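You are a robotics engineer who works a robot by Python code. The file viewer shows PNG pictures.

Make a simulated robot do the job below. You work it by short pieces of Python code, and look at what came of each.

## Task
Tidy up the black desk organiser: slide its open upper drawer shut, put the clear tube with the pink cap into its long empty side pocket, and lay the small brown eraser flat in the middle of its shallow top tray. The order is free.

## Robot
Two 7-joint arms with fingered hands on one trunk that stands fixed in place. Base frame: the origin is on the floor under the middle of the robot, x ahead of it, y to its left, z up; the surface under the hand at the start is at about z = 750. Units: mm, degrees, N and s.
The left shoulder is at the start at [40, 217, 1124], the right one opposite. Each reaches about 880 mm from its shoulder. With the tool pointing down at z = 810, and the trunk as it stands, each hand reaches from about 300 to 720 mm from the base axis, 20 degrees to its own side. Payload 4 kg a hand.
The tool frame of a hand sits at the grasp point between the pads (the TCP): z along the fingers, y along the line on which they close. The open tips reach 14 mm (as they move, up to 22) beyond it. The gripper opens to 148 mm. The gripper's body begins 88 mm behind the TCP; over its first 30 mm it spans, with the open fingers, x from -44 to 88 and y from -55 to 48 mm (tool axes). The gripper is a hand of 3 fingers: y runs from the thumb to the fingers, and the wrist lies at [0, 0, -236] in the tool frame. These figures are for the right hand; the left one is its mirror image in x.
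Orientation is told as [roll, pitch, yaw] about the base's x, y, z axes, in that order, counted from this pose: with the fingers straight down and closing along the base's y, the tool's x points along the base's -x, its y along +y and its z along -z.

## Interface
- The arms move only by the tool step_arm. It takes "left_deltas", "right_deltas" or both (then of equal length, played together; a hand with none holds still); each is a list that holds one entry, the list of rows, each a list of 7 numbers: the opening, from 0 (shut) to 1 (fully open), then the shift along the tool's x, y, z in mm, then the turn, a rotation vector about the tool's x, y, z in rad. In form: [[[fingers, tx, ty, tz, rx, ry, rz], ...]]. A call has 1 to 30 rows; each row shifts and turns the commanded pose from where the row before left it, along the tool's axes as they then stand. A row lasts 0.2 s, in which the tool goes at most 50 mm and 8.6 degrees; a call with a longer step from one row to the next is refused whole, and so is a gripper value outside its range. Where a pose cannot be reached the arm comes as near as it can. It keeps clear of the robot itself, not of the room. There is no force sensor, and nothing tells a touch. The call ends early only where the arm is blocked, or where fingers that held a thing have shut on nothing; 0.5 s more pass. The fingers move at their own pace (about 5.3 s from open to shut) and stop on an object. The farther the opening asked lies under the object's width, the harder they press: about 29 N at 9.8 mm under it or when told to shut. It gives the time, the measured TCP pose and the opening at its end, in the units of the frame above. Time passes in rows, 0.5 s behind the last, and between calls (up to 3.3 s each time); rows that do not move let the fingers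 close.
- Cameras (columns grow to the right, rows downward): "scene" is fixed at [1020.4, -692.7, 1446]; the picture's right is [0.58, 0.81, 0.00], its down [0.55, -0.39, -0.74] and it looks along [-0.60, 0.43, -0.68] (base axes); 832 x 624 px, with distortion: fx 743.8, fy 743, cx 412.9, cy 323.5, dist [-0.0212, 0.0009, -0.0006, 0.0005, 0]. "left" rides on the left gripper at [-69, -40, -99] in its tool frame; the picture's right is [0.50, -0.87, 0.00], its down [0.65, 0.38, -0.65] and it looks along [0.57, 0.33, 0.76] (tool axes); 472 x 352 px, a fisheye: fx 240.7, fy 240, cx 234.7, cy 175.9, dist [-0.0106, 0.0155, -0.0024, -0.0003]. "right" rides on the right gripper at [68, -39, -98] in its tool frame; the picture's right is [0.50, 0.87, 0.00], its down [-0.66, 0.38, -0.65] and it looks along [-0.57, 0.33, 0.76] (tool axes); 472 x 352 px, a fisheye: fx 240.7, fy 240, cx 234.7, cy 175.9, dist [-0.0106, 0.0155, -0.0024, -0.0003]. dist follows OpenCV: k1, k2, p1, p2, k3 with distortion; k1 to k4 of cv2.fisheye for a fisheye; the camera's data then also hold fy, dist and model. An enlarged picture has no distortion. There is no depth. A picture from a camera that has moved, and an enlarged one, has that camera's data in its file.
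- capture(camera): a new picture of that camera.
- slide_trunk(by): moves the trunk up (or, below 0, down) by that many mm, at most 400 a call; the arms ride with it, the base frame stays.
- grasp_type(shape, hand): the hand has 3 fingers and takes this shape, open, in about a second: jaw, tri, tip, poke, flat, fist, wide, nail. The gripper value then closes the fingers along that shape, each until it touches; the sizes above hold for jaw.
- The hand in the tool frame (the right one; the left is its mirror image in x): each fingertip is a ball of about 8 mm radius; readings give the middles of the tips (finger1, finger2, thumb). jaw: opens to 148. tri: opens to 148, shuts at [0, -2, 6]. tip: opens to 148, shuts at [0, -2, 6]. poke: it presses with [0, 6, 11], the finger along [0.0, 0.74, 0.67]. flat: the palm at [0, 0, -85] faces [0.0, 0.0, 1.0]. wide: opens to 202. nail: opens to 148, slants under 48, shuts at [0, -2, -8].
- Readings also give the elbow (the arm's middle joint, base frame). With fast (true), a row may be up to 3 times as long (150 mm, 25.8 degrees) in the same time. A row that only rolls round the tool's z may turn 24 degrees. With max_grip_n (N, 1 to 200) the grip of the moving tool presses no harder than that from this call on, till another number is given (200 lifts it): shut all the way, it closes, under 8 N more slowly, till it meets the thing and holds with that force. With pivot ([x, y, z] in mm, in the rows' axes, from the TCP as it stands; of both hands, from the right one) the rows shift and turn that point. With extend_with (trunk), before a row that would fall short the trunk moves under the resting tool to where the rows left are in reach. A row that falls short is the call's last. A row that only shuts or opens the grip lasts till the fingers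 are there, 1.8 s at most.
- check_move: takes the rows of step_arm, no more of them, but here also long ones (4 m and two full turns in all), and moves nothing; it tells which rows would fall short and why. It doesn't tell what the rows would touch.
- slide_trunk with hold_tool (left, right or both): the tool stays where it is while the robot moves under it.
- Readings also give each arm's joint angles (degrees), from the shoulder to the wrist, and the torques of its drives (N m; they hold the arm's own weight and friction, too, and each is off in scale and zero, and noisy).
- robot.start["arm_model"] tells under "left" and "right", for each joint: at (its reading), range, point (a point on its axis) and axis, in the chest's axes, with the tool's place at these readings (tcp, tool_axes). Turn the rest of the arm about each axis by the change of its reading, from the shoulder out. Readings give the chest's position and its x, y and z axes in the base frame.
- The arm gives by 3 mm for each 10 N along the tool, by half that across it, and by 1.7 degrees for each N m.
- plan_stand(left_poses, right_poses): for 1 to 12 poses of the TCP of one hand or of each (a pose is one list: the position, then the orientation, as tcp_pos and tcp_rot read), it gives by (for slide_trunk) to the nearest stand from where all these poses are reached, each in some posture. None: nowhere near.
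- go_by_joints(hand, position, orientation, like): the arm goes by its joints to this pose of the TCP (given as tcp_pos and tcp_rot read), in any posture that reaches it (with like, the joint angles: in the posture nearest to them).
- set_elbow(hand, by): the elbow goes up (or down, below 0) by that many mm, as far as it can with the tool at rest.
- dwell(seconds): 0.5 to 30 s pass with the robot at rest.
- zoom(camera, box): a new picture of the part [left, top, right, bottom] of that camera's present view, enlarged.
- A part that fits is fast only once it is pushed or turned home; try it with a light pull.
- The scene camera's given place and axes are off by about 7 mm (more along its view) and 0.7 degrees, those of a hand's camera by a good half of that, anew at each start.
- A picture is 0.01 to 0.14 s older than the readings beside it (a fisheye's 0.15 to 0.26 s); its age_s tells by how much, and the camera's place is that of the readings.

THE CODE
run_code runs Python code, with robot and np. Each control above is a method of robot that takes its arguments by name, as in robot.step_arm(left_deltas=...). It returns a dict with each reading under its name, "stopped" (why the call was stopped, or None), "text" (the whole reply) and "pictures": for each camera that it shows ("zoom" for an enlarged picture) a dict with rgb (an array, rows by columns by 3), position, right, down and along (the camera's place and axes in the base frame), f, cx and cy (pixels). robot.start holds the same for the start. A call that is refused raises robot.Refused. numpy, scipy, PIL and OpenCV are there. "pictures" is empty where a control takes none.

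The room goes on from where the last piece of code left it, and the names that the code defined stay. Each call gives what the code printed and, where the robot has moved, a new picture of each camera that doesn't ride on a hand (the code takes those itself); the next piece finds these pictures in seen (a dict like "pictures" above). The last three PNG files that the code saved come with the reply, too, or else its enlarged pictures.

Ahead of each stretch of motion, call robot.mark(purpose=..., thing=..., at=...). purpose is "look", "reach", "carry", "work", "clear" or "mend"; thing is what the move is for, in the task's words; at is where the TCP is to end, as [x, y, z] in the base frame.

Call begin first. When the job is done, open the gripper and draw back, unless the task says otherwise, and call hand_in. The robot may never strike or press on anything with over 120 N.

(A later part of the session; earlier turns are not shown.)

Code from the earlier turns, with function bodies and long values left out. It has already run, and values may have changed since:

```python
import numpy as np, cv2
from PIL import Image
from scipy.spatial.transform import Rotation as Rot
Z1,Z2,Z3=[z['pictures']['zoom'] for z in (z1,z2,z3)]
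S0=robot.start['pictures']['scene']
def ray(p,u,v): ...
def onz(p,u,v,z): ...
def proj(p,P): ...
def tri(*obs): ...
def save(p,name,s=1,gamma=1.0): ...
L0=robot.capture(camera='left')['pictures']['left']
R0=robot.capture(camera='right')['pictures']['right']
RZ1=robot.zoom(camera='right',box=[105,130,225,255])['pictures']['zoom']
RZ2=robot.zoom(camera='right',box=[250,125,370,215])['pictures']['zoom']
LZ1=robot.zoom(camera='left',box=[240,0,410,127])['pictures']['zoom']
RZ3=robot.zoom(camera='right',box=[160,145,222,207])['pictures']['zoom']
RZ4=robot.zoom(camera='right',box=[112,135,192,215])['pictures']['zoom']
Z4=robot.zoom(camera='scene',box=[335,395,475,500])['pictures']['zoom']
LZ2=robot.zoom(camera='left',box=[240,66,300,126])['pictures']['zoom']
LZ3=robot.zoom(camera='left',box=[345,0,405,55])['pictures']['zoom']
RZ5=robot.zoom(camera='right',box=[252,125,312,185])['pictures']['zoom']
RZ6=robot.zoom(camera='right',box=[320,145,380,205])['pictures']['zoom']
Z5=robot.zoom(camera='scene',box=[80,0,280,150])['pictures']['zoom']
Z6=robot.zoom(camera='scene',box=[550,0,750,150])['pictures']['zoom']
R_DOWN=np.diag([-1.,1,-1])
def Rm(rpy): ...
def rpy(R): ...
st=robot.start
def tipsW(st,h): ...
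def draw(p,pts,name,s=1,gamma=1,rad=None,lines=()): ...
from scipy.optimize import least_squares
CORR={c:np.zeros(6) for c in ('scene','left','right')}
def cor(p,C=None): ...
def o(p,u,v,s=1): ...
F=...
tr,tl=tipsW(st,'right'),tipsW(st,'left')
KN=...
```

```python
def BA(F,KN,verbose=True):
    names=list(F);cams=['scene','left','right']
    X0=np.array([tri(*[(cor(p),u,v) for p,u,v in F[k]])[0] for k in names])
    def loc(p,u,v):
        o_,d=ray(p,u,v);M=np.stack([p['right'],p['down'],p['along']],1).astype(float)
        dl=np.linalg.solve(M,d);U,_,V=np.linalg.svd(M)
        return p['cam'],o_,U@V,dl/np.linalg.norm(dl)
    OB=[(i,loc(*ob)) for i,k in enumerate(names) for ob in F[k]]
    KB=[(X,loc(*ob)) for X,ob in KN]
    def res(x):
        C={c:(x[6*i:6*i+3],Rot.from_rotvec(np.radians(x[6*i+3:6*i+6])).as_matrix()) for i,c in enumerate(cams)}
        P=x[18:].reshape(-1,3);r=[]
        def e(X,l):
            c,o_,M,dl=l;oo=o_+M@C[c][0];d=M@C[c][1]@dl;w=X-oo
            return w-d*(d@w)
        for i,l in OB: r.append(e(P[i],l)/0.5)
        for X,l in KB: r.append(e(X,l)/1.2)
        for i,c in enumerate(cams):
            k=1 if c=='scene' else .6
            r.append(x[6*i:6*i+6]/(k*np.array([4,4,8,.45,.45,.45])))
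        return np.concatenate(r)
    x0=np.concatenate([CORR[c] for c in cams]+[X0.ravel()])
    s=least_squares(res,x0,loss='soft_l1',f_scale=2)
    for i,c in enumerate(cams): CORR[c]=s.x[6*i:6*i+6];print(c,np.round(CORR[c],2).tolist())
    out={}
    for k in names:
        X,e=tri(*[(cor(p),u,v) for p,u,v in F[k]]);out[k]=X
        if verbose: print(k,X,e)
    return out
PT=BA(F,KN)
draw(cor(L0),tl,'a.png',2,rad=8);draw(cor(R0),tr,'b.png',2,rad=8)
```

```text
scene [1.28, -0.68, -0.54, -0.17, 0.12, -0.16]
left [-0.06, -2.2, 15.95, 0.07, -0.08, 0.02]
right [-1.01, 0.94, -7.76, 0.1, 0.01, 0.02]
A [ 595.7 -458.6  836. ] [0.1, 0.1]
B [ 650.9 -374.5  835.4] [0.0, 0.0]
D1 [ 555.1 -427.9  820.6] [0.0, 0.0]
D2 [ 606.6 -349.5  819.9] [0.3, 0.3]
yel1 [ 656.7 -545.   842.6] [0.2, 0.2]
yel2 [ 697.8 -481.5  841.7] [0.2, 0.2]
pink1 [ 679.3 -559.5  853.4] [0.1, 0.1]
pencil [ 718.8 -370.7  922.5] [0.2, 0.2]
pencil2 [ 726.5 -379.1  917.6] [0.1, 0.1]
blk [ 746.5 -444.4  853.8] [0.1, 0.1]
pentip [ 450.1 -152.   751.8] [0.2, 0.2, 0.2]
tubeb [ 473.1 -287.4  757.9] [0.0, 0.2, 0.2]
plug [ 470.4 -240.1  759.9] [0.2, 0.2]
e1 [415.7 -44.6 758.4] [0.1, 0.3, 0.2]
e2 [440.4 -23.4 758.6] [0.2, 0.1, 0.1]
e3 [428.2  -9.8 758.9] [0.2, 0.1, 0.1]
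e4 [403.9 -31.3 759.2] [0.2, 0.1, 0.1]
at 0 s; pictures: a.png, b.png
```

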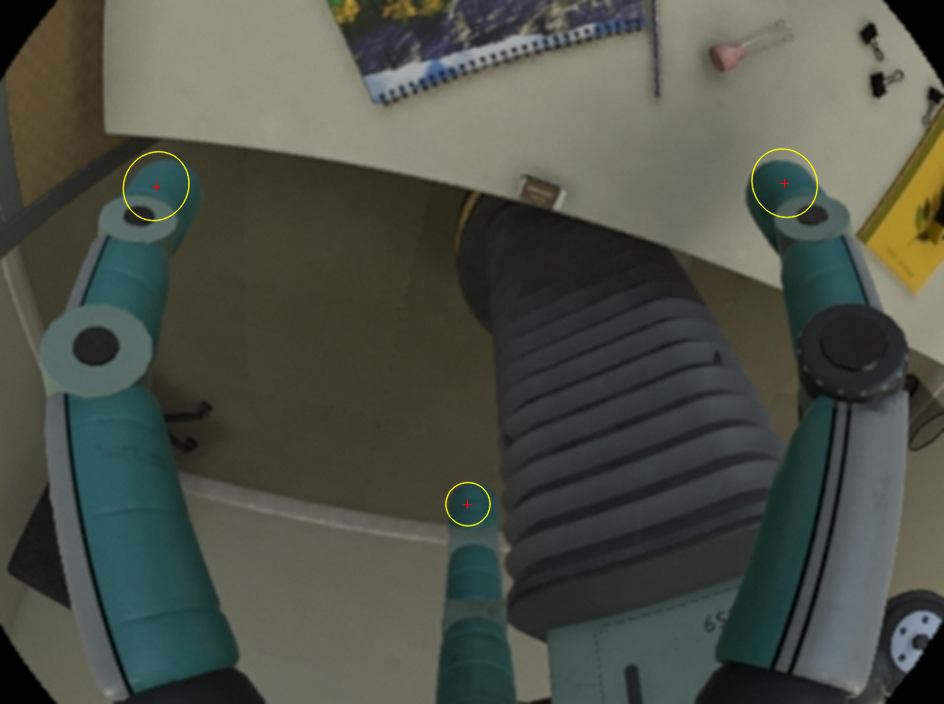

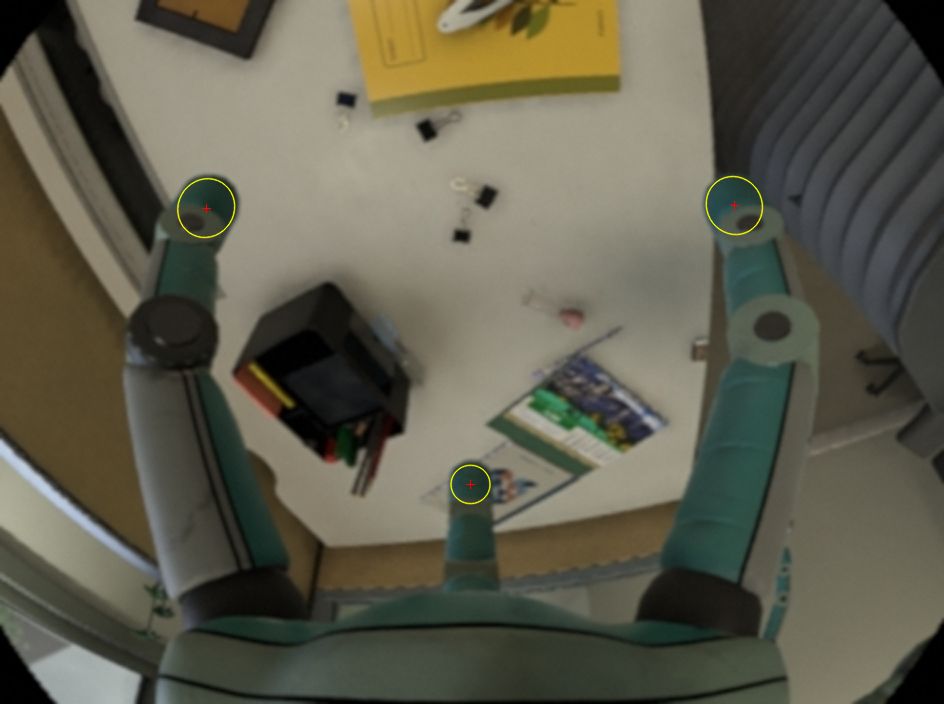

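```python
A=PT['A'];U=PT['B']-A;U[2]=0;U/=np.linalg.norm(U);W=np.array([U[1],-U[0],0]);EZ=np.array([0,0,1.])
print(U*1000,W*1000,np.degrees(np.arctan2(W[1],W[0])))
def org(P): d=np.array(P)-A; return np.array([d@U,d@W,P[2]])
def unorg(u,w,z): P=A+u*U+w*W;P[2]=z;return P
c1=cor(Z1)
for n,(u,v) in dict(leftwall_front=(137,175),leftwall_back=(116,385),div_left=(130,367),div_T=(262,358),div_R=(630,352),back1=(150,438),back2=(660,425),right=(697,395),front_l=(170,143),front_r=(620,130),tray_r=(542,250)).items():
    print(n,org(onz(c1,u,v,835.7)))
c4=cor(RZ4)
for n,(u,v) in dict(div_left=(200,527),div_T=(345,647),div_T2=(630,905),lw=(480,370),fw=(620,405)).items():
    print(n,org(onz(c4,u/2,v/2,835.7)))
for k in ('D1','D2','yel1','yel2','pink1','pencil','pencil2','blk'): print(k,org(PT[k]))
def onw(p,u,v,w):
    o_,d=ray(p,u,v);t=(w-(o_-A)@W)/(d@W);return o_+t*d
def onu(p,u,v,uu):
    o_,d=ray(p,u,v);t=(uu-(o_-A)@U)/(d@U);return o_+t*d
print('tray floor',org(onw(cor(Z4),520/1.3,412/1.3,1)),org(onw(cor(Z4),170/1.3,422/1.3,1)))
print('tray floor2',org(onu(c4,645/2,868/2,99.5)))
c3=cor(RZ3)
for n,(u,v) in dict(lowbl=(277,160),lowtl=(236,280),uptl=(188,435),uptr=(543,838),lowtr=(566,662),lowbr=(592,540),bot=(200,45)).items(): print(n,org(onw(c3,u/2,v/2,-1)))
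for n,(u,v) in dict(bl=(505,188),br=(815,595),notch1=(637,365),notch2=(695,442),tab1=(590,381),tab2=(579,411),tab3=(648,497),tab4=(686,482),tab5=(617,391)).items(): print(n,org(onw(c3,u/2,v/2,-50.7)))
for n,(u,v) in dict(t1=(445,256),t2=(590,253),t3=(447,325),t4=(591,321),t5=(446,290),t6=(445,216)).items(): print(n,org(onw(cor(Z4),u/1.3,v/1.3,-50.7)))
print('pocket floor',org(onw(c1,220,277,1)))
print('green',org(tri((c1,578,220),(cor(RZ1),280,350))[0]),org(tri((c1,633,217),(cor(RZ1),297,364))[0]))
print('redpencil',org(tri((c1,690,107),(cor(RZ1),327,413))[0]))
# eraser
c=cor(Z3)
for top,(u,v) in ((PT['e1'],(308,324)),(PT['e2'],(492,351))):
    o_,d=ray(c,u,v);t=((top-o_)[:2]@d[:2])/(d[:2]@d[:2]);print('er bottom',o_+t*d)
c=cor(LZ2)
print([onz(c,u/2,v/2,758) for u,v in ((634,508),(573,633),(338,397),(283,530))])
# tube
c=cor(LZ3)
print('cap end',onz(c,186/2,637/2,761))
f=lambda p,a,b,X,s=1:np.arccos(ray(p,a[0]/s,a[1]/s)[1]@ray(p,b[0]/s,b[1]/s)[1])*np.linalg.norm(X-p['position'])
print('dia',f(cor(Z2),(193,377),(247,481),PT['tubeb']),f(cor(Z2),(478,191),(553,310),PT['plug']+[0,20,0]),f(cor(RZ5),(203,333),(152,453),PT['tubeb'],2),f(cor(RZ5),(565,483),(500,623),PT['plug']+[0,20,0],2))
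```

```text
[548.9 835.9   0. ] [ 835.9 -548.9    0. ] -33.29448269500871
leftwall_front [-48.1  13.9 835.7]
leftwall_back [-49.6 103.1 835.7]
div_left [-45.3  96.3 835.7]
div_T [  0.3  94.4 835.7]
div_R [128.2  97.  835.7]
back1 [-36.7 123.8 835.7]
back2 [135.1 125.5 835.7]
right [149.2 114.6 835.7]
front_l [-36.5  -0.8 835.7]
front_r [135.7  -0.6 835.7]
tray_r [101.1  53.4 835.7]
div_left [-40.6  99.  835.7]
div_T [  0.3  96.5 835.7]
div_T2 [ 99.4  95.9 835.7]
lw [-47.   18.6 835.7]
fw [-27.3  -0.6 835.7]
D1 [  3.3 -50.8 820.6]
D2 [ 97.2 -50.7 819.9]
yel1 [-38.8  98.4 842.6]
yel2 [ 36.9  97.9 841.7]
pink1 [-38.5 125.3 853.4]
pencil [141.   54.7 922.5]
pencil2 [138.2  65.7 917.6]
blk [ 94.7 118.3 853.8]
tray floor [ 49.3   1.  824.8] [  2.    1.  824.9]
tray floor2 [ 99.5  94.6 824.4]
lowbl [  3.1  -1.  750.6]
lowtl [  2.3  -1.  783.6]
uptl [  2.4  -1.  821.2]
uptr [ 99.   -1.  821.9]
lowtr [ 97.2  -1.  781.8]
lowbr [ 98.6  -1.  748.8]
bot [-19.2  -1.  746.5]
bl [  4.  -50.7 787.9]
br [ 98.  -50.7 788.3]
notch1 [ 41.9 -50.7 788.8]
notch2 [ 59.5 -50.7 789.1]
tab1 [ 31.4 -50.7 804.3]
tab2 [ 30.1 -50.7 812.8]
tab3 [ 49.7 -50.7 812.5]
tab4 [ 58.7 -50.7 799.8]
tab5 [ 38.1 -50.7 799.4]
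t1 [ 39.8 -50.7 795.2]
t2 [ 60.9 -50.7 794.9]
t3 [ 39.8 -50.7 779.3]
t4 [ 61.  -50.7 779.2]
t5 [ 39.8 -50.7 787.4]
t6 [ 39.9 -50.7 804.2]
pocket floor [-23.1   1.  749.7]
green [110.   70.7 876.9] [129.2  70.1 876.8]
redpencil [148.5  50.6 911.6]
er bottom [415.6 -44.7 747.9]
er bottom [440.6 -23.2 748.2]
[array([411.7, -47.4, 758. ]), array([400.6, -34.8, 758. ]), array([441.8, -22. , 758. ]), array([430.5,  -9.2, 758. ])]
cap end [ 469.  -212.6  761. ]
dia 20.668612459910044 25.556965640248816 20.287130406599964 24.826938248570684
at 0 s; pictures: none, as the robot has not moved
```

```python
AM=robot.start['arm_model']
def fk(h,q,dz=0,full=False):
    m=AM[h];R=np.eye(3);t=np.zeros(3);pts=[]
    for i in range(7):
        a=np.array(m['axis'][i]);a=a/np.linalg.norm(a);p=np.array(m['point'][i])
        pts.append(R@p+t)
        Ri=Rot.from_rotvec(a*np.radians(q[i]-m['at'][i])).as_matrix()
        t=R@(p-Ri@p)+t;R=R@Ri
    C=np.array(st['chest axes']).T;c=np.array(st['chest position'])+[0,0,dz]
    P=C@(R@np.array(m['tcp'])+t)+c;RR=C@R@np.array(m['tool_axes']).T
    if full: return P,RR,np.array([C@p+c for p in pts])
    return P,RR
print(fk('right',st['right_joint angles'])[0],fk('left',st['left_joint angles'])[0])
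def ik(h,P,R,q0,dz=0,w=0.02):
    lo,hi=np.array(AM[h]['range']).T
    q0=np.clip(q0,lo+2.1,hi-2.1)
    def r(q):
        p,RR=fk(h,q,dz);return np.concatenate([p-P,200*Rot.from_matrix(RR@R.T).as_rotvec(),w*(q-q0)])
    s=least_squares(r,q0,bounds=(lo+2,hi-2),max_nfev=60)
    return s.x,np.linalg.norm(s.fun[:6])
def frame(z,y):
    z=np.array(z,float);z/=np.linalg.norm(z);y=np.array(y,float);y=y-z*(y@z);y/=np.linalg.norm(y)
    return np.stack([np.cross(y,z),y,z],1)
capend=np.array([469,-212.6,761.]);tb=PT['tubeb'];S=(tb-capend)/np.linalg.norm(tb-capend)
Sh=S*[1,1,0];Sh/=np.linalg.norm(Sh)
qR=np.array(st['right_joint angles'])
for th in (25,30,35,40,50):
    t=np.radians(th);R=frame(Sh*np.cos(t)-EZ*np.sin(t),-EZ);P=capend+7.5*S+[0,0,8]
    for dz in (0,100):
        q,e=ik('right',P,R,qR,dz);print(th,dz,q,round(e,1),fk('right',q,dz,True)[2][3])
    print(robot.plan_stand(right_poses=[list(P)+list(rpy(R))])['text'])
for lean in (0,3,5,8,12):
    t=np.radians(lean);d=np.array([.94,-.34,0]);R=frame(d*np.sin(t)-EZ*np.cos(t),U);P=unorg(50,48,840)
    q,e=ik('right',P,R,qR);print(lean,q,round(e,1),robot.plan_stand(right_poses=[list(P)+list(rpy(R))])['text'])
```

```text
[ 303.8 -458.  1116.9] [ 517.4  -14.1 1055.6]
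25 0 [ -64.   145.    38.5  124.8 -133.7   87.8  143.7] 184.9 [ 328.2 -409.4 1238.2]
25 100 [ -64.   145.    27.1  123.8 -133.2   67.4  153.9] 234.4 [ 327.1 -413.5 1334.1]
by: -100.0
30 0 [ -64.   145.    38.3  124.1 -131.6   84.8  144.8] 172.4 [ 328.2 -409.5 1238.2]
30 100 [ -64.   145.    26.7  123.2 -131.6   64.4  154.9] 222.7 [ 327.  -413.7 1334. ]
by: 0.0
35 0 [ -64.   145.    38.   123.4 -129.5   81.7  145.8] 160.1 [ 328.2 -409.6 1238.1]
35 100 [ -64.   145.    26.2  122.6 -130.    61.4  155.8] 211.3 [ 326.9 -413.9 1333.8]
by: 0.0
40 0 [ -64.   145.    37.7  122.7 -127.4   78.6  146.6] 147.9 [ 328.2 -409.7 1237.9]
40 100 [ -64.   145.    25.7  122.  -128.4   58.3  156.6] 200.1 [ 326.9 -414.1 1333.6]
by: 0.0
50 0 [ -64.   145.    36.8  121.2 -123.1   72.1  147.9] 123.9 [ 328.1 -410.  1237.6]
50 100 [ -64.   145.    24.5  120.8 -125.1   51.8  158. ] 178.6 [ 326.7 -414.5 1333.3]
by: 0.0
0 [-64.  145.   18.2  66.  -53.6  50.4 111. ] 66.6 by: None
3 [-64.  145.   18.1  66.8 -54.5  48.  113.1] 60.0 by: None
5 [-64.  145.   18.   67.4 -55.2  46.4 114.5] 55.7 by: None
8 [-64.  145.   17.9  68.3 -56.5  43.8 117. ] 49.5 by: None
12 [-64.  145.   17.7  69.7 -58.8  40.3 120.9] 41.5 by: None
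at 0 s; pictures: scene
```

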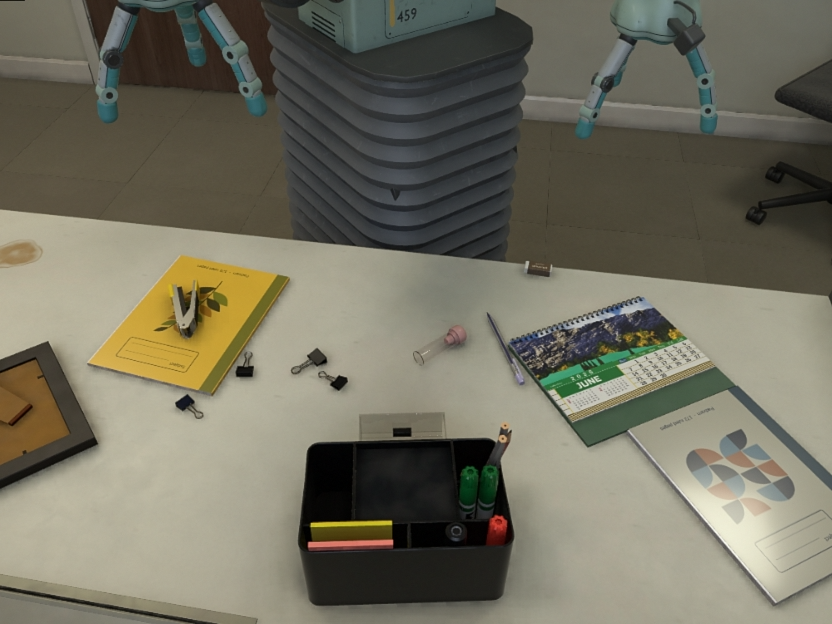

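```python
def ps(P,R):
    return robot.plan_stand(right_poses=[[float(x) for x in list(P)+list(rpy(R))]])['by']
rng=np.random.default_rng(0)
def ikall(P,R,dz=0,n=14):
    lo,hi=np.array(AM['right']['range']).T;out=[]
    for i in range(n):
        q,e=ik('right',P,R,rng.uniform(lo,hi),dz,w=0.003)
        if e<1: out.append(q)
    return out
d=np.array([.94,-.34,0])
for lean in (8,12,15,18,22,30):
    t=np.radians(lean)
    print(lean,[ps(unorg(50,48,840),frame(d*np.sin(t)-EZ*np.cos(t),y)) for y in (U,W,-U,-W)],[ps(unorg(-24,48,850),frame(d*np.sin(t)-EZ*np.cos(t),y)) for y in (U,W)])
t=np.radians(15)
for q in ikall(unorg(50,48,840),frame(d*np.sin(t)-EZ*np.cos(t),U)): print(q,fk('right',q,0,True)[2][3])
for e in (2,10,20,30,40):
    q=qR.copy();q[3]=e;pts=fk('right',q,0,True)[2];print(e,np.linalg.norm(pts[5]-pts[1]))
t=np.radians(35)
for q in ikall(capend+7.5*S+[0,0,8],frame(Sh*np.cos(t)-EZ*np.sin(t),-EZ),n=30): print(q,fk('right',q,0,True)[2][3])
```

```text
8 [None, None, None, None] [None, None]
12 [None, None, None, None] [0.0, 0.0]
15 [0.0, 0.0, 0.0, 0.0] [0.0, 0.0]
18 [0.0, 0.0, 0.0, 0.0] [0.0, 0.0]
22 [0.0, 0.0, 0.0, 0.0] [0.0, 0.0]
30 [-100.0, -100.0, -100.0, -100.0] [0.0, 0.0]
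[ 60.6  23.5  -4.4  51.9 152.6 121.8  68.4] [ 346.7 -358.8  984.8]
[ 101.6    5.3  137.1   51.8 -110.4  -57.8  -87.1] [ 398.3 -269.1 1174.6]
[ 95.4   0.5 118.3  51.8 -85.7 -68.8 -88.9] [ 404.1 -244.8 1143.8]
[  68.2   37.4  -46.6   51.9 -162.   105.8   93.6] [ 329.  -419.6 1030.2]
[  60.6   22.8   -2.8   51.9   55.  -122.1  -28.4] [ 347.9 -355.6  984. ]
[  70.4   38.8  -53.3   51.8   88.4 -102.6  -19.3] [ 327.9 -425.2 1039.9]
[  70.4   38.8  -53.4   51.9 -155.4  102.6   96.8] [ 327.8 -425.4 1040. ]
2 643.9686497143415
10 645.845420245955
20 643.8475853482489
30 637.0400791666467
40 625.4776406755766
[  77.5   12.2 -113.8   87.6  138.7 -162.    60. ] [ 390.9 -265.6 1033. ]
[  22.6  -21.    -8.5   87.6  -23.4 -138.2  -53.4] [197.1 -80.3 821.6]
[  94.4   -1.7 -145.    87.6 -123.9  109.4  138. ] [ 404.8 -187.  1126.8]
[ 24.5 -13.3 -18.4  87.6  41.4 162.    5.1] [ 211.8 -121.9  813.9]
[  82.9    9.3 -122.9   87.6 -162.   142.5  114.7] [ 399.1 -249.5 1062.6]
[  83.2    9.1 -123.4   87.6 -161.   141.7  115.4] [ 399.5 -248.5 1064.1]
[  88.3    5.1 -132.6   87.6  126.7 -127.1   37.7] [ 404.4 -226.  1092.6]
[  94.3   -1.8 -145.    87.6  126.6 -109.4   28.4] [ 404.7 -186.9 1126.8]
[ 22.6 -21.   -8.5  87.6  51.4 138.1  21.4] [197.1 -80.3 821.5]
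at 0 s; pictures: scene
```

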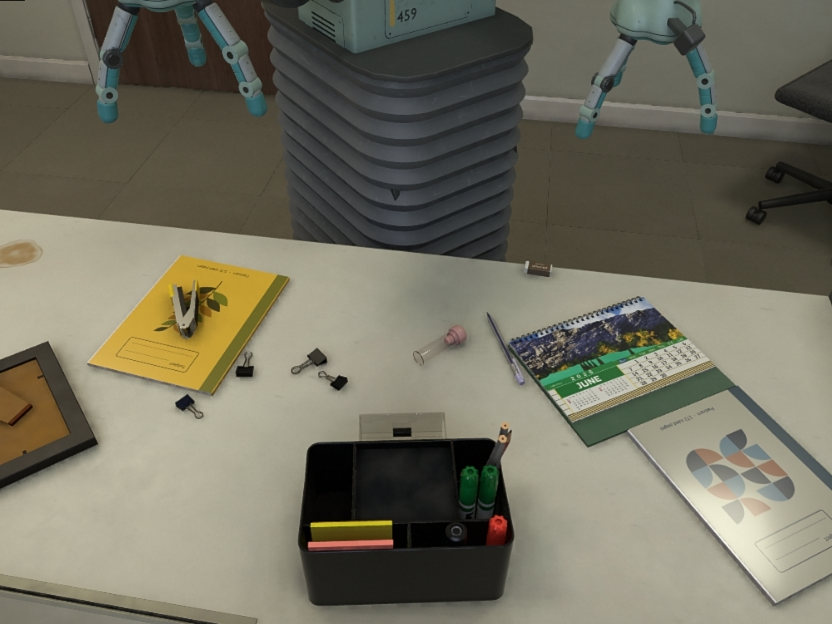

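```python
from scipy.spatial.transform import Slerp
CMD={h:(np.array(st[h+'_tcp_pos'],float),Rm(st[h+'_tcp_rot'])) for h in ('left','right')}
GR={'left':1.0,'right':1.0}
def torows(h,poses,start=None):
    P,R=start or CMD[h];rows=[]
    for P2,R2,g in poses:
        rows.append([float(g)]+[float(x) for x in R.T@(np.array(P2)-P)]+[float(x) for x in Rot.from_matrix(R.T@R2).as_rotvec()]);P,R=np.array(P2,float),R2
    return rows
def chk(h,poses):
    try:
        r=robot.check_move(**{h+'_deltas':[torows(h,poses)]});return r['text']
    except robot.Refused as e: return 'REFUSED '+str(e)
def leanR(d,lean,y):
    t=np.radians(lean);return frame(np.array(d)*np.sin(t)-EZ*np.cos(t),y)
Rd=leanR(W,40,U)
r=robot.check_move(right_deltas=[torows('right',[(unorg(50,-100,830),Rd,0),(unorg(50,-15,810),Rd,0)])]);print(r)
for lean in (4,6,8,10,12):
    print(lean,chk('right',[(unorg(50,-100,830),Rd,0),(unorg(50,48,840),leanR(d,lean,U),0)]))
```

```text
{'stopped': None, 'text': 'right hand would fall short: row 1, 2 (row 1: joint 1, 7 at its end (1 is at the shoulder); short by 52.0 mm and 7.0 degrees; another posture of the arm reaches the last pose; with extend_with the robot looks for a place from which the rows are in reach)\nright fingertips at the last pose, as now bent (base frame): [[590.0, -347.0, 761.0], [681.0, -406.0, 853.0], [568.0, -479.0, 807.0]]', 'right hand would fall short': 'row 1, 2 (row 1: joint 1, 7 at its end (1 is at the shoulder); short by 52.0 mm and 7.0 degrees; another posture of the arm reaches the last pose; with extend_with the robot looks for a place from which the rows are in reach)', 'right fingertips at the last pose, as now bent (base frame)': [[590.0, -347.0, 761.0], [681.0, -406.0, 853.0], [568.0, -479.0, 807.0]], 'pictures': {}}
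4 right hand would fall short: row 1, 2 (row 1: joint 1, 7 at its end (1 is at the shoulder); short by 52.0 mm and 7.0 degrees; another posture of the arm reaches the last pose; with extend_with the robot looks for a place from which the rows are in reach)
right fingertips at the last pose, as now bent (base frame): [[626.0, -370.0, 832.0], [744.0, -448.0, 842.0], [617.0, -512.0, 835.0]]
6 right hand would fall short: row 1, 2 (row 1: joint 1, 7 at its end (1 is at the shoulder); short by 52.0 mm and 7.0 degrees; another posture of the arm reaches the last pose; with extend_with the robot looks for a place from which the rows are in reach)
right fingertips at the last pose, as now bent (base frame): [[626.0, -370.0, 830.0], [744.0, -448.0, 844.0], [618.0, -512.0, 834.0]]
8 right hand would fall short: row 1, 2 (row 1: joint 1, 7 at its end (1 is at the shoulder); short by 52.0 mm and 7.0 degrees; another posture of the arm reaches the last pose; with extend_with the robot looks for a place from which the rows are in reach)
right fingertips at the last pose, as now bent (base frame): [[626.0, -370.0, 827.0], [744.0, -448.0, 847.0], [618.0, -512.0, 833.0]]
10 right hand would fall short: row 1, 2 (row 1: joint 1, 7 at its end (1 is at the shoulder); short by 52.0 mm and 7.0 degrees; another posture of the arm reaches the last pose; with extend_with the robot looks for a place from which the rows are in reach)
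right fingertips at the last pose, as now bent (base frame): [[627.0, -371.0, 825.0], [744.0, -448.0, 850.0], [618.0, -512.0, 833.0]]
12 right hand would fall short: row 1, 2 (row 1: joint 1, 7 at its end (1 is at the shoulder); short by 52.0 mm and 7.0 degrees; another posture of the arm reaches the last pose; with extend_with the robot looks for a place from which the rows are in reach)
right fingertips at the last pose, as now bent (base frame): [[627.0, -371.0, 823.0], [743.0, -447.0, 852.0], [619.0, -512.0, 832.0]]
at 0 s; pictures: scene
```

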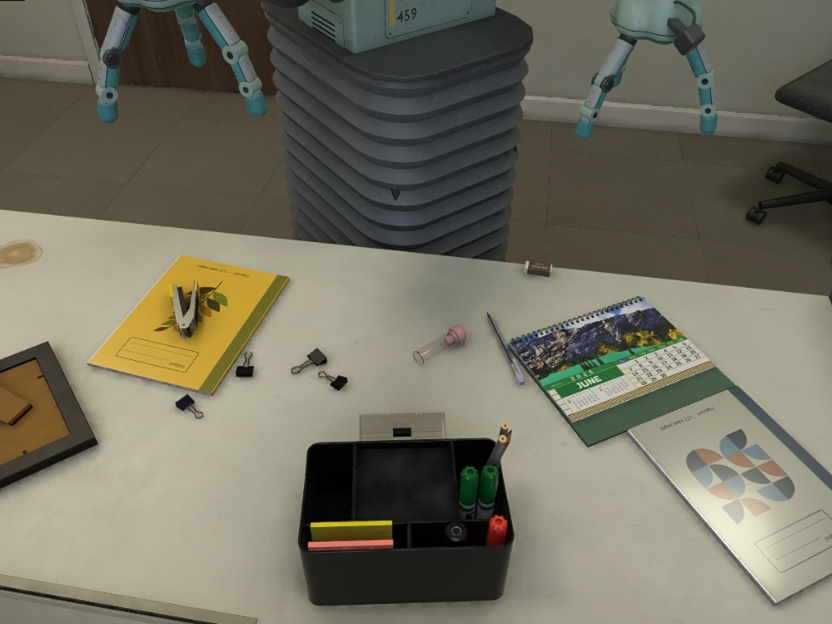

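```python
LO,HI=np.array(AM['right']['range']).T
def ikj3(P,R,j3,q0,dz=0):
    idx=[0,1,3,4,5,6]
    def r(x):
        q=np.zeros(7);q[idx]=x;q[2]=j3
        p,RR=fk('right',q,dz);return np.concatenate([p+[4.9,-3,-2.2]-P,200*Rot.from_matrix(RR@R.T).as_rotvec()])
    s=least_squares(r,np.array(q0,float)[idx],max_nfev=40,method='lm')
    q=np.zeros(7);q[idx]=s.x;q[2]=j3;q=(q+180)%360-180
    return q,np.linalg.norm(s.fun)
def fkJ(q,dz=0):
    m=AM['right'];R=np.eye(3);t=np.zeros(3);pts=[];ax=[]
    for i in range(7):
        a=AX[i];p=PX[i];pts.append(R@p+t);ax.append(R@a)
        Ri=cv2.Rodrigues(a*np.radians(q[i]-m['at'][i]))[0]
        t=R@(p-Ri@p)+t;R=R@Ri
    P=R@np.array(m['tcp'])+t;RR=R@np.array(m['tool_axes']).T
    pts=np.array(pts);ax=np.array(ax)
    J=np.concatenate([CC@np.cross(ax,P-pts).T,200*CC@ax.T])*np.pi/180
    return CC@P+cc+[0,0,dz],CC@RR,J,pts@CC.T+cc+[0,0,dz]
AX=[np.array(a)/np.linalg.norm(a) for a in AM['right']['axis']];PX=[np.array(p) for p in AM['right']['point']]
CC=np.array(st['chest axes']).T;cc=np.array(st['chest position'])+[4.9,-3,-2.2]
def ikj3(P,R,j3,q0,dz=0):
    idx=[0,1,3,4,5,6];q=np.array(q0,float);q[2]=j3
    for it in range(60):
        p,RR,J,pts=fkJ(q,dz);e=np.concatenate([P-p,200*cv2.Rodrigues(R@RR.T)[0].ravel()])
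        if np.linalg.norm(e)<.05: break
        Jr=J[:,idx];dq=np.linalg.solve(Jr.T@Jr+.02*np.eye(6),Jr.T@e);dq*=min(1,25/np.abs(dq).max());q[idx]+=dq
    return (q+180)%360-180,np.linalg.norm(e),pts[3]
def scan(P,R,dz=0,j3s=(-140,-120,-100,-80,-60,-30,0)):
    for sg in (1,-1):
        for j3 in j3s:
            for k in range(12):
                q,e,el=ikj3(P,R,j3,[60,20,j3,80,rng.uniform(-180,180),sg*90,rng.uniform(-180,180)],dz)
                if e<.5 and q[5]*sg>0 and abs(q[1])<90 and q[3]>10:
                    print('  ',np.round(q).astype(int),np.round(el).astype(int),'margin',round(min((q-LO).min(),(HI-q).min())));break
t=np.radians(33)
PF,RF=capend+7.5*S+[0,0,8],frame(Sh*np.cos(t)-EZ*np.sin(t),-EZ)
print('F');scan(PF,RF)
print('F pocket');scan(unorg(-24,55,850),leanR(W,30,W))
print('D');scan(capend+13*S,frame(-EZ,Sh))
print('D pocket');scan(unorg(-24,55,850),leanR(W,75,-EZ))
EL=(PT['e2']+PT['e3']-PT['e1']-PT['e4'])*[1,1,0];EL/=np.linalg.norm(EL);EN=np.array([EL[1],-EL[0],0]);EC=np.array([421.2,-28.3,753.5])
print('eraser y=EN');scan(EC+[0,0,9],frame(-EZ,EN))
print('tray y=W');scan(unorg(50,48,840),leanR(d,11,W))
print('drawer y=U');scan(unorg(50,-100,830),Rd)
```

```text
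F
   [  91    0 -140   87 -133  119  134] [ 410 -200 1108] margin 7
   [  81    9 -120   87 -173  153  106] [ 401 -252 1047] margin -9
   [ 21 -29   0  87  52 122  31] [187 -43 833] margin -6
   [  91    0 -140   87  128 -119   35] [ 410 -200 1107] margin 7
   [  81    9 -120   87  136 -153   55] [ 401 -252 1047] margin 11
   [  21  -29    0   87  -44 -122  -65] [187 -43 833] margin -6
F pocket
   [ 110   50 -140   78 -115   52 -123] [ 286 -487 1183] margin 7
   [ 100   55 -120   78 -126   64 -130] [ 273 -504 1145] margin 27
   [  88   58 -100   78 -136   74 -137] [ 264 -511 1109] margin 28
   [  76   58  -80   78 -146   83 -145] [ 259 -511 1074] margin 18
   [  65   55  -60   78 -157   92 -154] [ 258 -504 1037] margin 7
   [  51   47  -30   78 -178  106 -172] [ 264 -473  975] margin -14
   [ 45  30   0  78 152 120 161] [ 289 -401  919] margin 11
   [ 110   50 -140   78   93  -52   84] [ 286 -487 1183] margin 7
   [ 100   55 -120   78   88  -64   84] [ 273 -504 1145] margin 27
   [  88   58 -100   78   85  -74   84] [ 264 -511 1109] margin 47
   [ 76  58 -80  78  82 -83  82] [ 259 -511 1074] margin 66
   [ 65  55 -60  78  78 -92  81] [ 258 -504 1037] margin 66
   [  51   47  -30   78   70 -106   75] [ 264 -473  975] margin 58
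   [  45   30    0   78   53 -120   62] [ 289 -401  919] margin 44
D
   [ 105   33 -140  105 -101   55  -42] [ 357 -399 1184] margin 7
   [  94   41 -120  105 -115   74  -49] [ 339 -436 1126] margin 27
   [  80   44 -100  105 -128   91  -57] [ 322 -451 1069] margin 36
   [  67   44  -80  105 -142  107  -67] [ 306 -451 1014] margin 22
   [  53   41  -60  105 -159  125  -82] [ 290 -436  958] margin 5
   [ 106   33 -140  105  108  -55  167] [ 357 -399 1184] margin 5
   [  94   40 -120  105  106  -74  173] [ 339 -436 1126] margin -1
   [  80   44 -100  105  106  -91  177] [ 322 -451 1070] margin -5
   [  67   44  -80  105  106 -107 -179] [ 306 -451 1014] margin -7
   [  53   41  -60  105  109 -125 -174] [ 290 -436  958] margin -2
D pocket
   [  94   52 -140   97  154   84  111] [ 283 -496 1115] margin 7
   [  82   58 -120   97  151   83   99] [ 255 -515 1077] margin 13
   [  69   61 -100   97  148   82   90] [ 234 -522 1042] margin 16
   [ 55  61 -80  97 147  80  81] [ 215 -522 1008] margin 17
   [ 42  58 -60  97 145  78  72] [ 198 -515  971] margin 19
   [ 25  48 -30  97 144  72  55] [ 176 -480  901] margin 20
   [ 18  27   0  97 145  62  26] [ 173 -385  822] margin 19
   [  94   52 -140   97   23  -84  -21] [ 283 -496 1115] margin 7
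   [  82   58 -120   97   19  -84  -33] [ 256 -514 1077] margin 27
   [  69   61 -100   97   15  -82  -43] [ 234 -522 1042] margin 47
   [ 55  61 -80  97  12 -80 -53] [ 215 -522 1008] margin 47
   [ 42  58 -60  97   9 -78 -64] [ 199 -515  970] margin 47
   [ 25  48 -30  97   4 -72 -85] [ 176 -480  901] margin 47
   [  18   27    0   97   -1  -62 -120] [ 173 -385  822] margin 47
eraser y=EN
   [ 108    1 -140  106  -93   45  -50] [ 399 -206 1213] margin 7
   [  95   12 -120  106 -114   72  -57] [ 407 -271 1135] margin 27
   [  80   18 -100  106 -133   96  -70] [ 394 -301 1052] margin 31
   [  64   18  -80  106 -155  121  -88] [ 368 -301  971] margin 9
   [  49   12  -60  106  168  154 -122] [ 329 -271  896] margin -4
   [ 108    1 -140  106  110  -45  153] [ 399 -206 1213] margin 7
   [  95   12 -120  106  106  -72  162] [ 407 -271 1135] margin 10
   [  80   18 -100  106  106  -96  169] [ 394 -301 1052] margin 3
   [  64   18  -80  106  109 -121  175] [ 368 -301  971] margin -3
   [  49   12  -60  106  119 -154 -171] [ 329 -271  896] margin 1
tray y=W
   [ 101   34 -140   46  -73   67 -163] [ 357 -406 1160] margin 7
   [  96   38 -120   46  -94   76 -161] [ 349 -421 1136] margin 11
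   [  89   40 -100   46 -113   85 -164] [ 344 -429 1109] margin 8
   [  81   40  -80   46 -131   94 -168] [ 342 -429 1082] margin 4
   [  75   38  -60   46 -150  104 -175] [ 342 -421 1055] margin -3
   [ 67  31 -30  46 179 117 171] [ 349 -395 1018] margin -15
   [ 64  21   0  46 145 125 154] [ 363 -351  997] margin 18
   [ 101   34 -140   46  143  -67   54] [ 357 -405 1160] margin 7
   [  96   38 -120   46  128  -76   61] [ 349 -421 1136] margin 27
   [  89   40 -100   46  116  -85   66] [ 344 -429 1109] margin 44
   [ 81  40 -80  46 106 -94  69] [ 342 -429 1082] margin 44
   [  75   38  -60   46   95 -104   70] [ 342 -421 1055] margin 44
   [  67   31  -30   46   77 -117   69] [ 349 -395 1018] margin 44
   [  64   21    0   46   53 -125   62] [ 363 -351  998] margin 39
drawer y=U
   [ 108   46 -140  118 -162   81 -169] [ 304 -469 1184] margin 2
   [  95   53 -120  118 -168   92  175] [ 283 -496 1129] margin -4
   [  81   57 -100  118 -175  102  162] [ 267 -507 1080] margin -11
   [ 66  57 -80 118 178 110 149] [ 253 -507 1033] margin -14
   [ 51  53 -60 118 169 119 135] [ 239 -496  984] margin -5
   [ 33  41 -30 118 148 133 105] [ 221 -445  894] margin 16
   [ 25  13   0 118 119 138  64] [ 219 -303  811] margin 26
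   [ 108   46 -140  118   64  -81   57] [ 304 -469 1184] margin 7
   [  95   53 -120  118   67  -92   50] [ 283 -496 1129] margin 26
   [  81   56 -100  118   69 -102   45] [ 267 -507 1080] margin 26
   [  66   56  -80  118   69 -110   41] [ 253 -507 1033] margin 26
   [  51   53  -60  118   69 -119   36] [ 240 -496  984] margin 26
   [  33   41  -30  118   66 -133   23] [ 221 -445  894] margin 26
   [  25   13    0  118   45 -138  -11] [ 219 -303  811] margin 26
at 0 s; pictures: none, as the robot has not moved
```

```python
def Rz(a): return Rot.from_euler('z',a,degrees=True).as_matrix()
def best(P,R,sg,dz=0,use7=True):
    out=[];q=None
    for j3 in range(-145,-55,5):
        for k in range(12):
            q0=q if (q is not None and k==0) else [60,20,j3,80,rng.uniform(-180,180),sg*90,rng.uniform(-180,180)]
            q1,e,el=ikj3(P,R,j3,q0,dz)
            if e<.5 and q1[5]*sg>0 and abs(q1[1])<90 and q1[3]>10:
                q=q1;n=7 if use7 else 6;out.append((min((q-LO)[:n].min(),(HI-q)[:n].min()),q));break
    if not out: return None
    m,q=max(out,key=lambda x:x[0]);return round(m),np.round(q).astype(int).tolist()
for th in (28,33,40):
    t=np.radians(th);R=frame(Sh*np.cos(t)-EZ*np.sin(t),-EZ)@Rz(-120)
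    for dz in (-100,-50,0,100): print(th,dz,best(PF,R,1,dz),best(PF,R,-1,dz))
for n,P,R in [('dr20',unorg(50,-110,830),leanR(W,20,W)@Rz(-120)),('dr30',unorg(50,-110,830),leanR(W,30,W)@Rz(-120)),('dr30e',unorg(50,-25,810),leanR(W,30,W)@Rz(-120)),
  ('pocketW',unorg(-24,55,850),leanR(W,30,W)@Rz(-120)),('pocketU',unorg(-34,40,830),leanR(.94*U+.34*W,30,U)@Rz(-120)),
  ('er EN',EC+[0,0,9],frame(-EZ,EN)),('er -EN',EC+[0,0,9],frame(-EZ,-EN)),('er EL',EC+[0,0,9],frame(-EZ,EL)),
  ('tray W',unorg(50,48,840),leanR(d,11,W)),('tray U',unorg(50,48,840),leanR(d,11,U)),('tray -W',unorg(50,48,840),leanR(d,11,-W))]:
    print(n,best(P,R,1),best(P,R,-1))
```

```text
28 -100 (14, [98, 5, -130, 95, -150, 146, -6]) (16, [98, 5, -130, 95, 148, -146, -68])
28 -50 (12, [94, 2, -135, 90, -144, 136, 3]) (17, [91, 4, -130, 90, 142, -146, -68])
28 0 (12, [86, 1, -135, 84, -148, 135, 3]) (17, [84, 3, -130, 84, 135, -144, -71])
28 100 (10, [71, -2, -135, 66, -154, 129, 1]) (22, [67, 2, -125, 66, 118, -141, -80])
33 -100 (17, [101, 6, -130, 97, -142, 137, 1]) (17, [98, 9, -125, 97, 146, -147, -68])
33 -50 (17, [93, 6, -130, 93, -146, 136, 2]) (18, [90, 8, -125, 93, 139, -146, -69])
33 0 (13, [86, 5, -130, 87, -151, 135, 3]) (21, [83, 7, -125, 87, 132, -143, -72])
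33 100 (12, [74, 0, -135, 71, -148, 122, 7]) (24, [68, 6, -120, 71, 114, -140, -81])
40 -100 (22, [101, 12, -125, 100, -141, 134, 2]) (22, [101, 12, -125, 100, 138, -134, -79])
40 -50 (18, [94, 11, -125, 97, -146, 133, 4]) (22, [90, 13, -120, 97, 135, -142, -73])
40 0 (17, [90, 8, -130, 92, -142, 124, 10]) (25, [84, 12, -120, 92, 127, -139, -75])
40 100 (16, [76, 6, -130, 77, -148, 119, 10]) (28, [68, 11, -115, 77, 110, -136, -84])
dr20 (28, [98, 55, -115, 107, -136, 84, 128]) (37, [95, 55, -110, 107, 92, -87, -4])
dr30 (16, [106, 51, -130, 115, -148, 79, 146]) (29, [96, 55, -115, 115, 79, -89, 9])
dr30e (23, [96, 51, -120, 94, -141, 71, 131]) (50, [80, 54, -95, 94, 77, -85, -12])
pocketW (33, [94, 57, -110, 78, -131, 69, 106]) (66, [76, 58, -80, 78, 82, -83, -38])
pocketU (52, [80, 60, -90, 54, -85, 69, -33]) (4, [65, 58, -60, 54, 120, -81, -168])
er EN (37, [87, 16, -110, 106, -123, 84, -63]) (13, [102, 8, -130, 106, 107, -59, 159])
er -EN (37, [87, 16, -110, 106, -123, 84, 117]) (38, [83, 17, -105, 106, 106, -90, -13])
er EL (25, [95, 12, -120, 106, -114, 72, -147]) (38, [83, 17, -105, 106, 106, -90, 77])
tray W (11, [97, 37, -125, 46, -89, 74, -161]) (44, [75, 38, -60, 46, 95, -104, 70])
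tray U (44, [89, 40, -100, 46, -113, 85, 106]) (44, [75, 38, -60, 46, 95, -104, -20])
tray -W (44, [89, 40, -100, 46, -113, 85, 16]) (44, [75, 38, -60, 46, 95, -104, -110])
at 0 s; pictures: none, as the robot has not moved
```

```python
Rdr=leanR(W,25,W)@Rz(-120)
print(rpy(Rdr),unorg(50,-90,815))
P0,R0r=CMD['right']
def slerp(Ra,Rb,s): return Ra@Rot.from_rotvec(Rot.from_matrix(Ra.T@Rb).as_rotvec()*s).as_matrix()
P1=np.array([450.,-385,985]);R1=slerp(R0r,Rdr,.5)
q1,e,el=ikj3(P1,R1,-115,[98,55,-115,107,-136,84,128]);print(q1,e,el)
for s in np.linspace(0,1,11):
    p,R,J,pts=fkJ(qR+(q1-qR)*s);print(round(s,1),p,R[:,2]*100,pts[3])
print(chk('left',[(np.array([470,300,1053.]),CMD['left'][1],1)]))
```

```text
[-13.1 -21.5  -0.8] [ 547.9 -367.4  815. ]
[ 123.8   65.9 -115.   115.7 -121.3  106.3  105. ] 0.02455300627766574 [ 195.9 -540.6 1207.6]
0.0 [ 308.7 -461.  1114.7] [   0.3    0.1 -100. ] [  43.3 -536.9 1302.4]
0.1 [ 297.9 -484.7 1085.6] [  3.8   6.4 -99.7] [  20.7 -554.6 1265.2]
0.2 [ 296.4 -494.2 1051.6] [  6.3  12.8 -99. ] [  12.  -568.2 1225.4]
0.3 [ 304.6 -490.6 1017.9] [  7.8  18.5 -98. ] [  16.9 -577.7 1187.7]
0.4 [ 321.1 -476.4  988.7] [  8.4  22.7 -97. ] [  33.9 -583.  1156. ]
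0.5 [ 343.2 -455.1  967.1] [  8.3  24.6 -96.6] [  60.3 -584.2 1134. ]
0.6 [ 367.5 -430.8  954.2] [  8.   23.6 -96.8] [  92.4 -581.6 1123.9]
0.7 [ 391.7 -407.9  950. ] [  8.4  19.4 -97.7] [ 126.  -575.5 1127. ]
0.8 [ 414.  -390.5  953.9] [ 10.1  11.9 -98.8] [ 157.  -566.3 1143.1]
0.9 [ 433.6 -382.1  965.4] [ 13.4   1.4 -99.1] [ 181.4 -554.6 1170.8]
1.0 [ 450. -385.  985.] [ 18.2 -11.5 -97.7] [ 195.9 -540.6 1207.6]
every row is in reach
left fingertips at the last pose, as now bent (base frame): [[539.0, 342.0, 1047.0], [397.0, 342.0, 1047.0], [468.0, 219.0, 1047.0]]
at 0 s; pictures: scene
```

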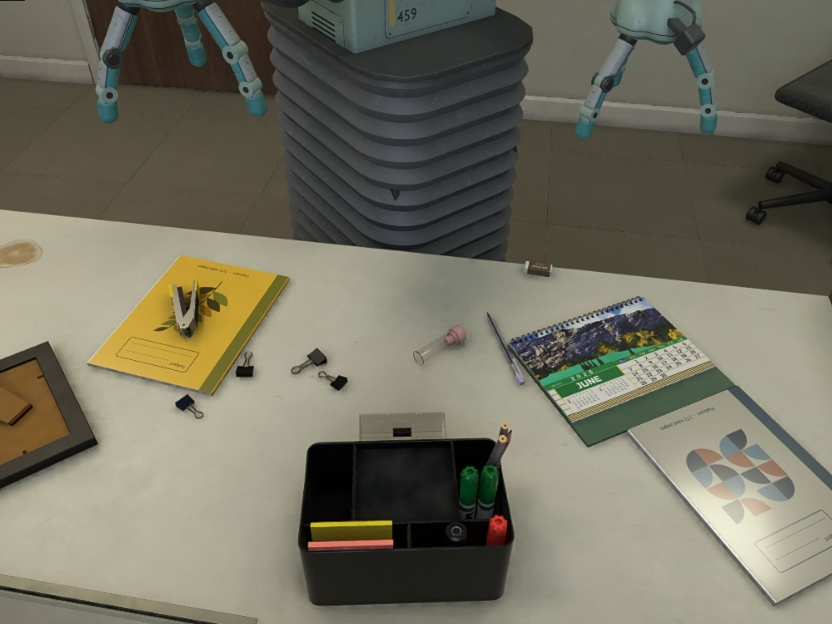

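```python
P1=np.array([470.,-375,945]);R1=slerp(R0r,Rdr,.55)
q1,e,el=ikj3(P1,R1,-105,q1);print(q1,e,el)
print(np.array([fkJ(qR+(q1-qR)*s)[0] for s in np.linspace(0,1,6)]))
LAST=None
def show(r,h='right'):
    global LAST;LAST=r
    print('t',r['time_s'],'stopped',r['stopped'])
    for k in ('tcp_pos','tcp_rot','grip_width','fingertips','joint angles','joint torques','elbow'): print(' ',k,r[h+'_'+k])
    print('  chest',r['chest position'],'cmd',CMD[h][0],rpy(CMD[h][1]))
fl=lambda v:[float(x) for x in v]
robot.mark(purpose='reach',thing='open upper drawer of the black desk organiser',at=fl(unorg(50,-90,812)))
r=robot.go_by_joints(hand='right',position=fl(P1),orientation=fl(rpy(R1)),like=fl(q1))
CMD['right']=(P1,R1);show(r)
```

```text
[ 109.4   64.7 -105.   115.  -128.3  105.3  108.2] 0.0003188066823208197 [ 218.9 -536.1 1174.7]
[[ 308.7 -461.  1114.7]
 [ 300.8 -497.6 1047.5]
 [ 325.6 -485.4  978.8]
 [ 372.6 -442.5  934.7]
 [ 424.1 -396.9  923.9]
 [ 470.  -375.   945. ]]
t 4.2 stopped None
  tcp_pos [471.2, -376.5, 944.0]
  tcp_rot [-7.3, -11.8, -1.1]
  grip_width 148.1
  fingertips [[71.2, 40.6, 6.6], [-71.4, 40.7, 5.8], [0.1, -82.2, 5.0]]
  joint angles [107.6, 64.9, -102.8, 115.1, -129.8, 106.6, 107.5]
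  joint torques [12.25, -4.53, 4.89, -0.05, -0.35, 0.1, 0.04]
  elbow [216.0, -537.4, 1172.6]
  chest [5.2, -1.5, 1120.9] cmd [ 470. -375.  945.] [ -7.1 -11.7  -1.1]
at 4 s; pictures: scene
```

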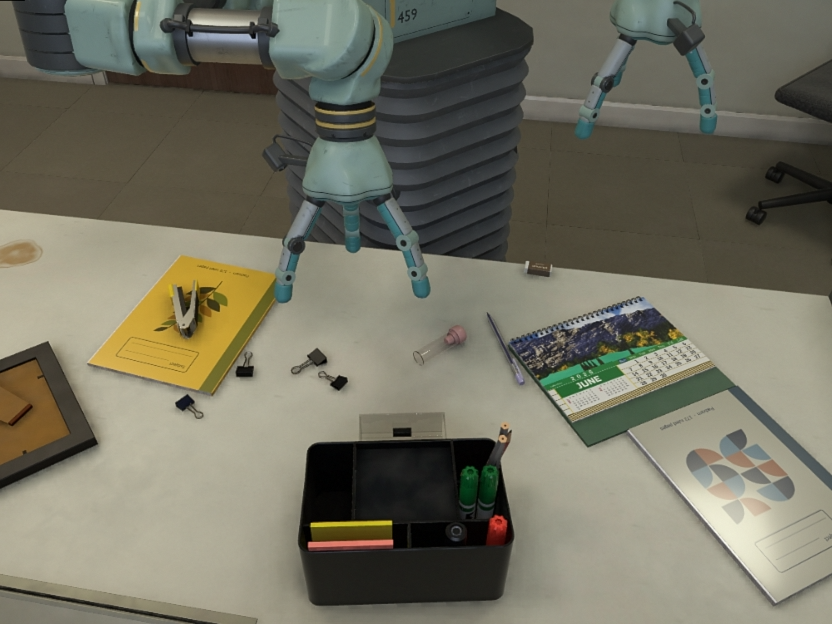

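```python
def cap(c):
    p=robot.capture(camera=c)['pictures'][c];p['cam']=c;return p
def zm(c,box):
    p=robot.zoom(camera=c,box=[int(round(b)) for b in box])['pictures']['zoom'];p['cam']=c;return p
def zat(c,P,half,full=None):
    full=full or cap(c);u,v=proj(cor(full),P)[0];H,Wd=full['rgb'].shape[:2]
    hx=half*(4/3 if c=='scene' else 1)
    u=np.clip(u,hx,Wd-hx);v=np.clip(v,half,H-half)
    return zm(c,[u-hx,v-half,u+hx,v+half])
ST1=LAST
Ra=cap('right');Ra1=zat('right',unorg(50,-25,810),60,Ra);Ra2=zat('right',capend+37*S,35,Ra)
save(Ra,'a.png',2);
def rect(w,u0=3.3,u1=97.2,z0=788,z1=820.3): return [unorg(u0,w,z0),unorg(u1,w,z0),unorg(u1,w,z1),unorg(u0,w,z1),unorg(u0,w,z0)]
draw(cor(Ra1),[PT[k] for k in ('A','B','D1','D2')],'b.png',2,.7);draw(cor(Ra2),[PT['tubeb'],PT['plug'],capend,PT['pentip']],'c.png',2)
Pd0,Pd1=unorg(50,-90,812),unorg(50,-25,812)
t=np.radians(32);RF=frame(Sh*np.cos(t)-EZ*np.sin(t),-EZ)@Rz(-120)
base=[(Pd0,Rdr,.3),(Pd1,Rdr,.3)]
print(chk('right',base))
print(chk('right',base+[(PF-60*RF[:,2]+[0,0,30],RF,.3),(PF,RF,.3)]))
print(chk('right',base+[(PF-60*RF[:,2]+[0,0,30],RF,.3),(PF,RF,.3),(PF+[0,0,80],RF,.3),(unorg(-24,55,930),leanR(W,30,W)@Rz(-120),.3),(unorg(-24,55,850),leanR(W,30,W)@Rz(-120),.3)]))
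for lean in (6,8,10,12,14): print(lean,chk('right',[(unorg(50,48,840),leanR(d,lean,-W),.3)]).split('\n')[0])
```

```text
every row is in reach
right fingertips at the last pose, as now bent (base frame): [[542.0, -364.0, 772.0], [674.0, -366.0, 824.0], [596.0, -484.0, 824.0]]
right hand would fall short: row 3, 4 (row 3: the arm would meet the other arm; short by 119.0 mm and 62.0 degrees; another posture of the arm reaches the last pose; with extend_with the robot looks for a place from which the rows are in reach)
right fingertips at the last pose, as now bent (base frame): [[472.0, -269.0, 835.0], [398.0, -207.0, 731.0], [539.0, -200.0, 731.0]]
right hand would fall short: row 3, 4, 5, 6 (row 3: the arm would meet the other arm; short by 119.0 mm and 62.0 degrees; another posture of the arm reaches the last pose; with extend_with the robot looks for a place from which the rows are in reach)
right fingertips at the last pose, as now bent (base frame): [[572.0, -472.0, 804.0], [700.0, -471.0, 865.0], [622.0, -589.0, 865.0]]
6 every row is in reach
8 every row is in reach
10 every row is in reach
12 every row is in reach
14 every row is in reach
at 4 s; pictures: scene, a.png, b.png, c.png
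```

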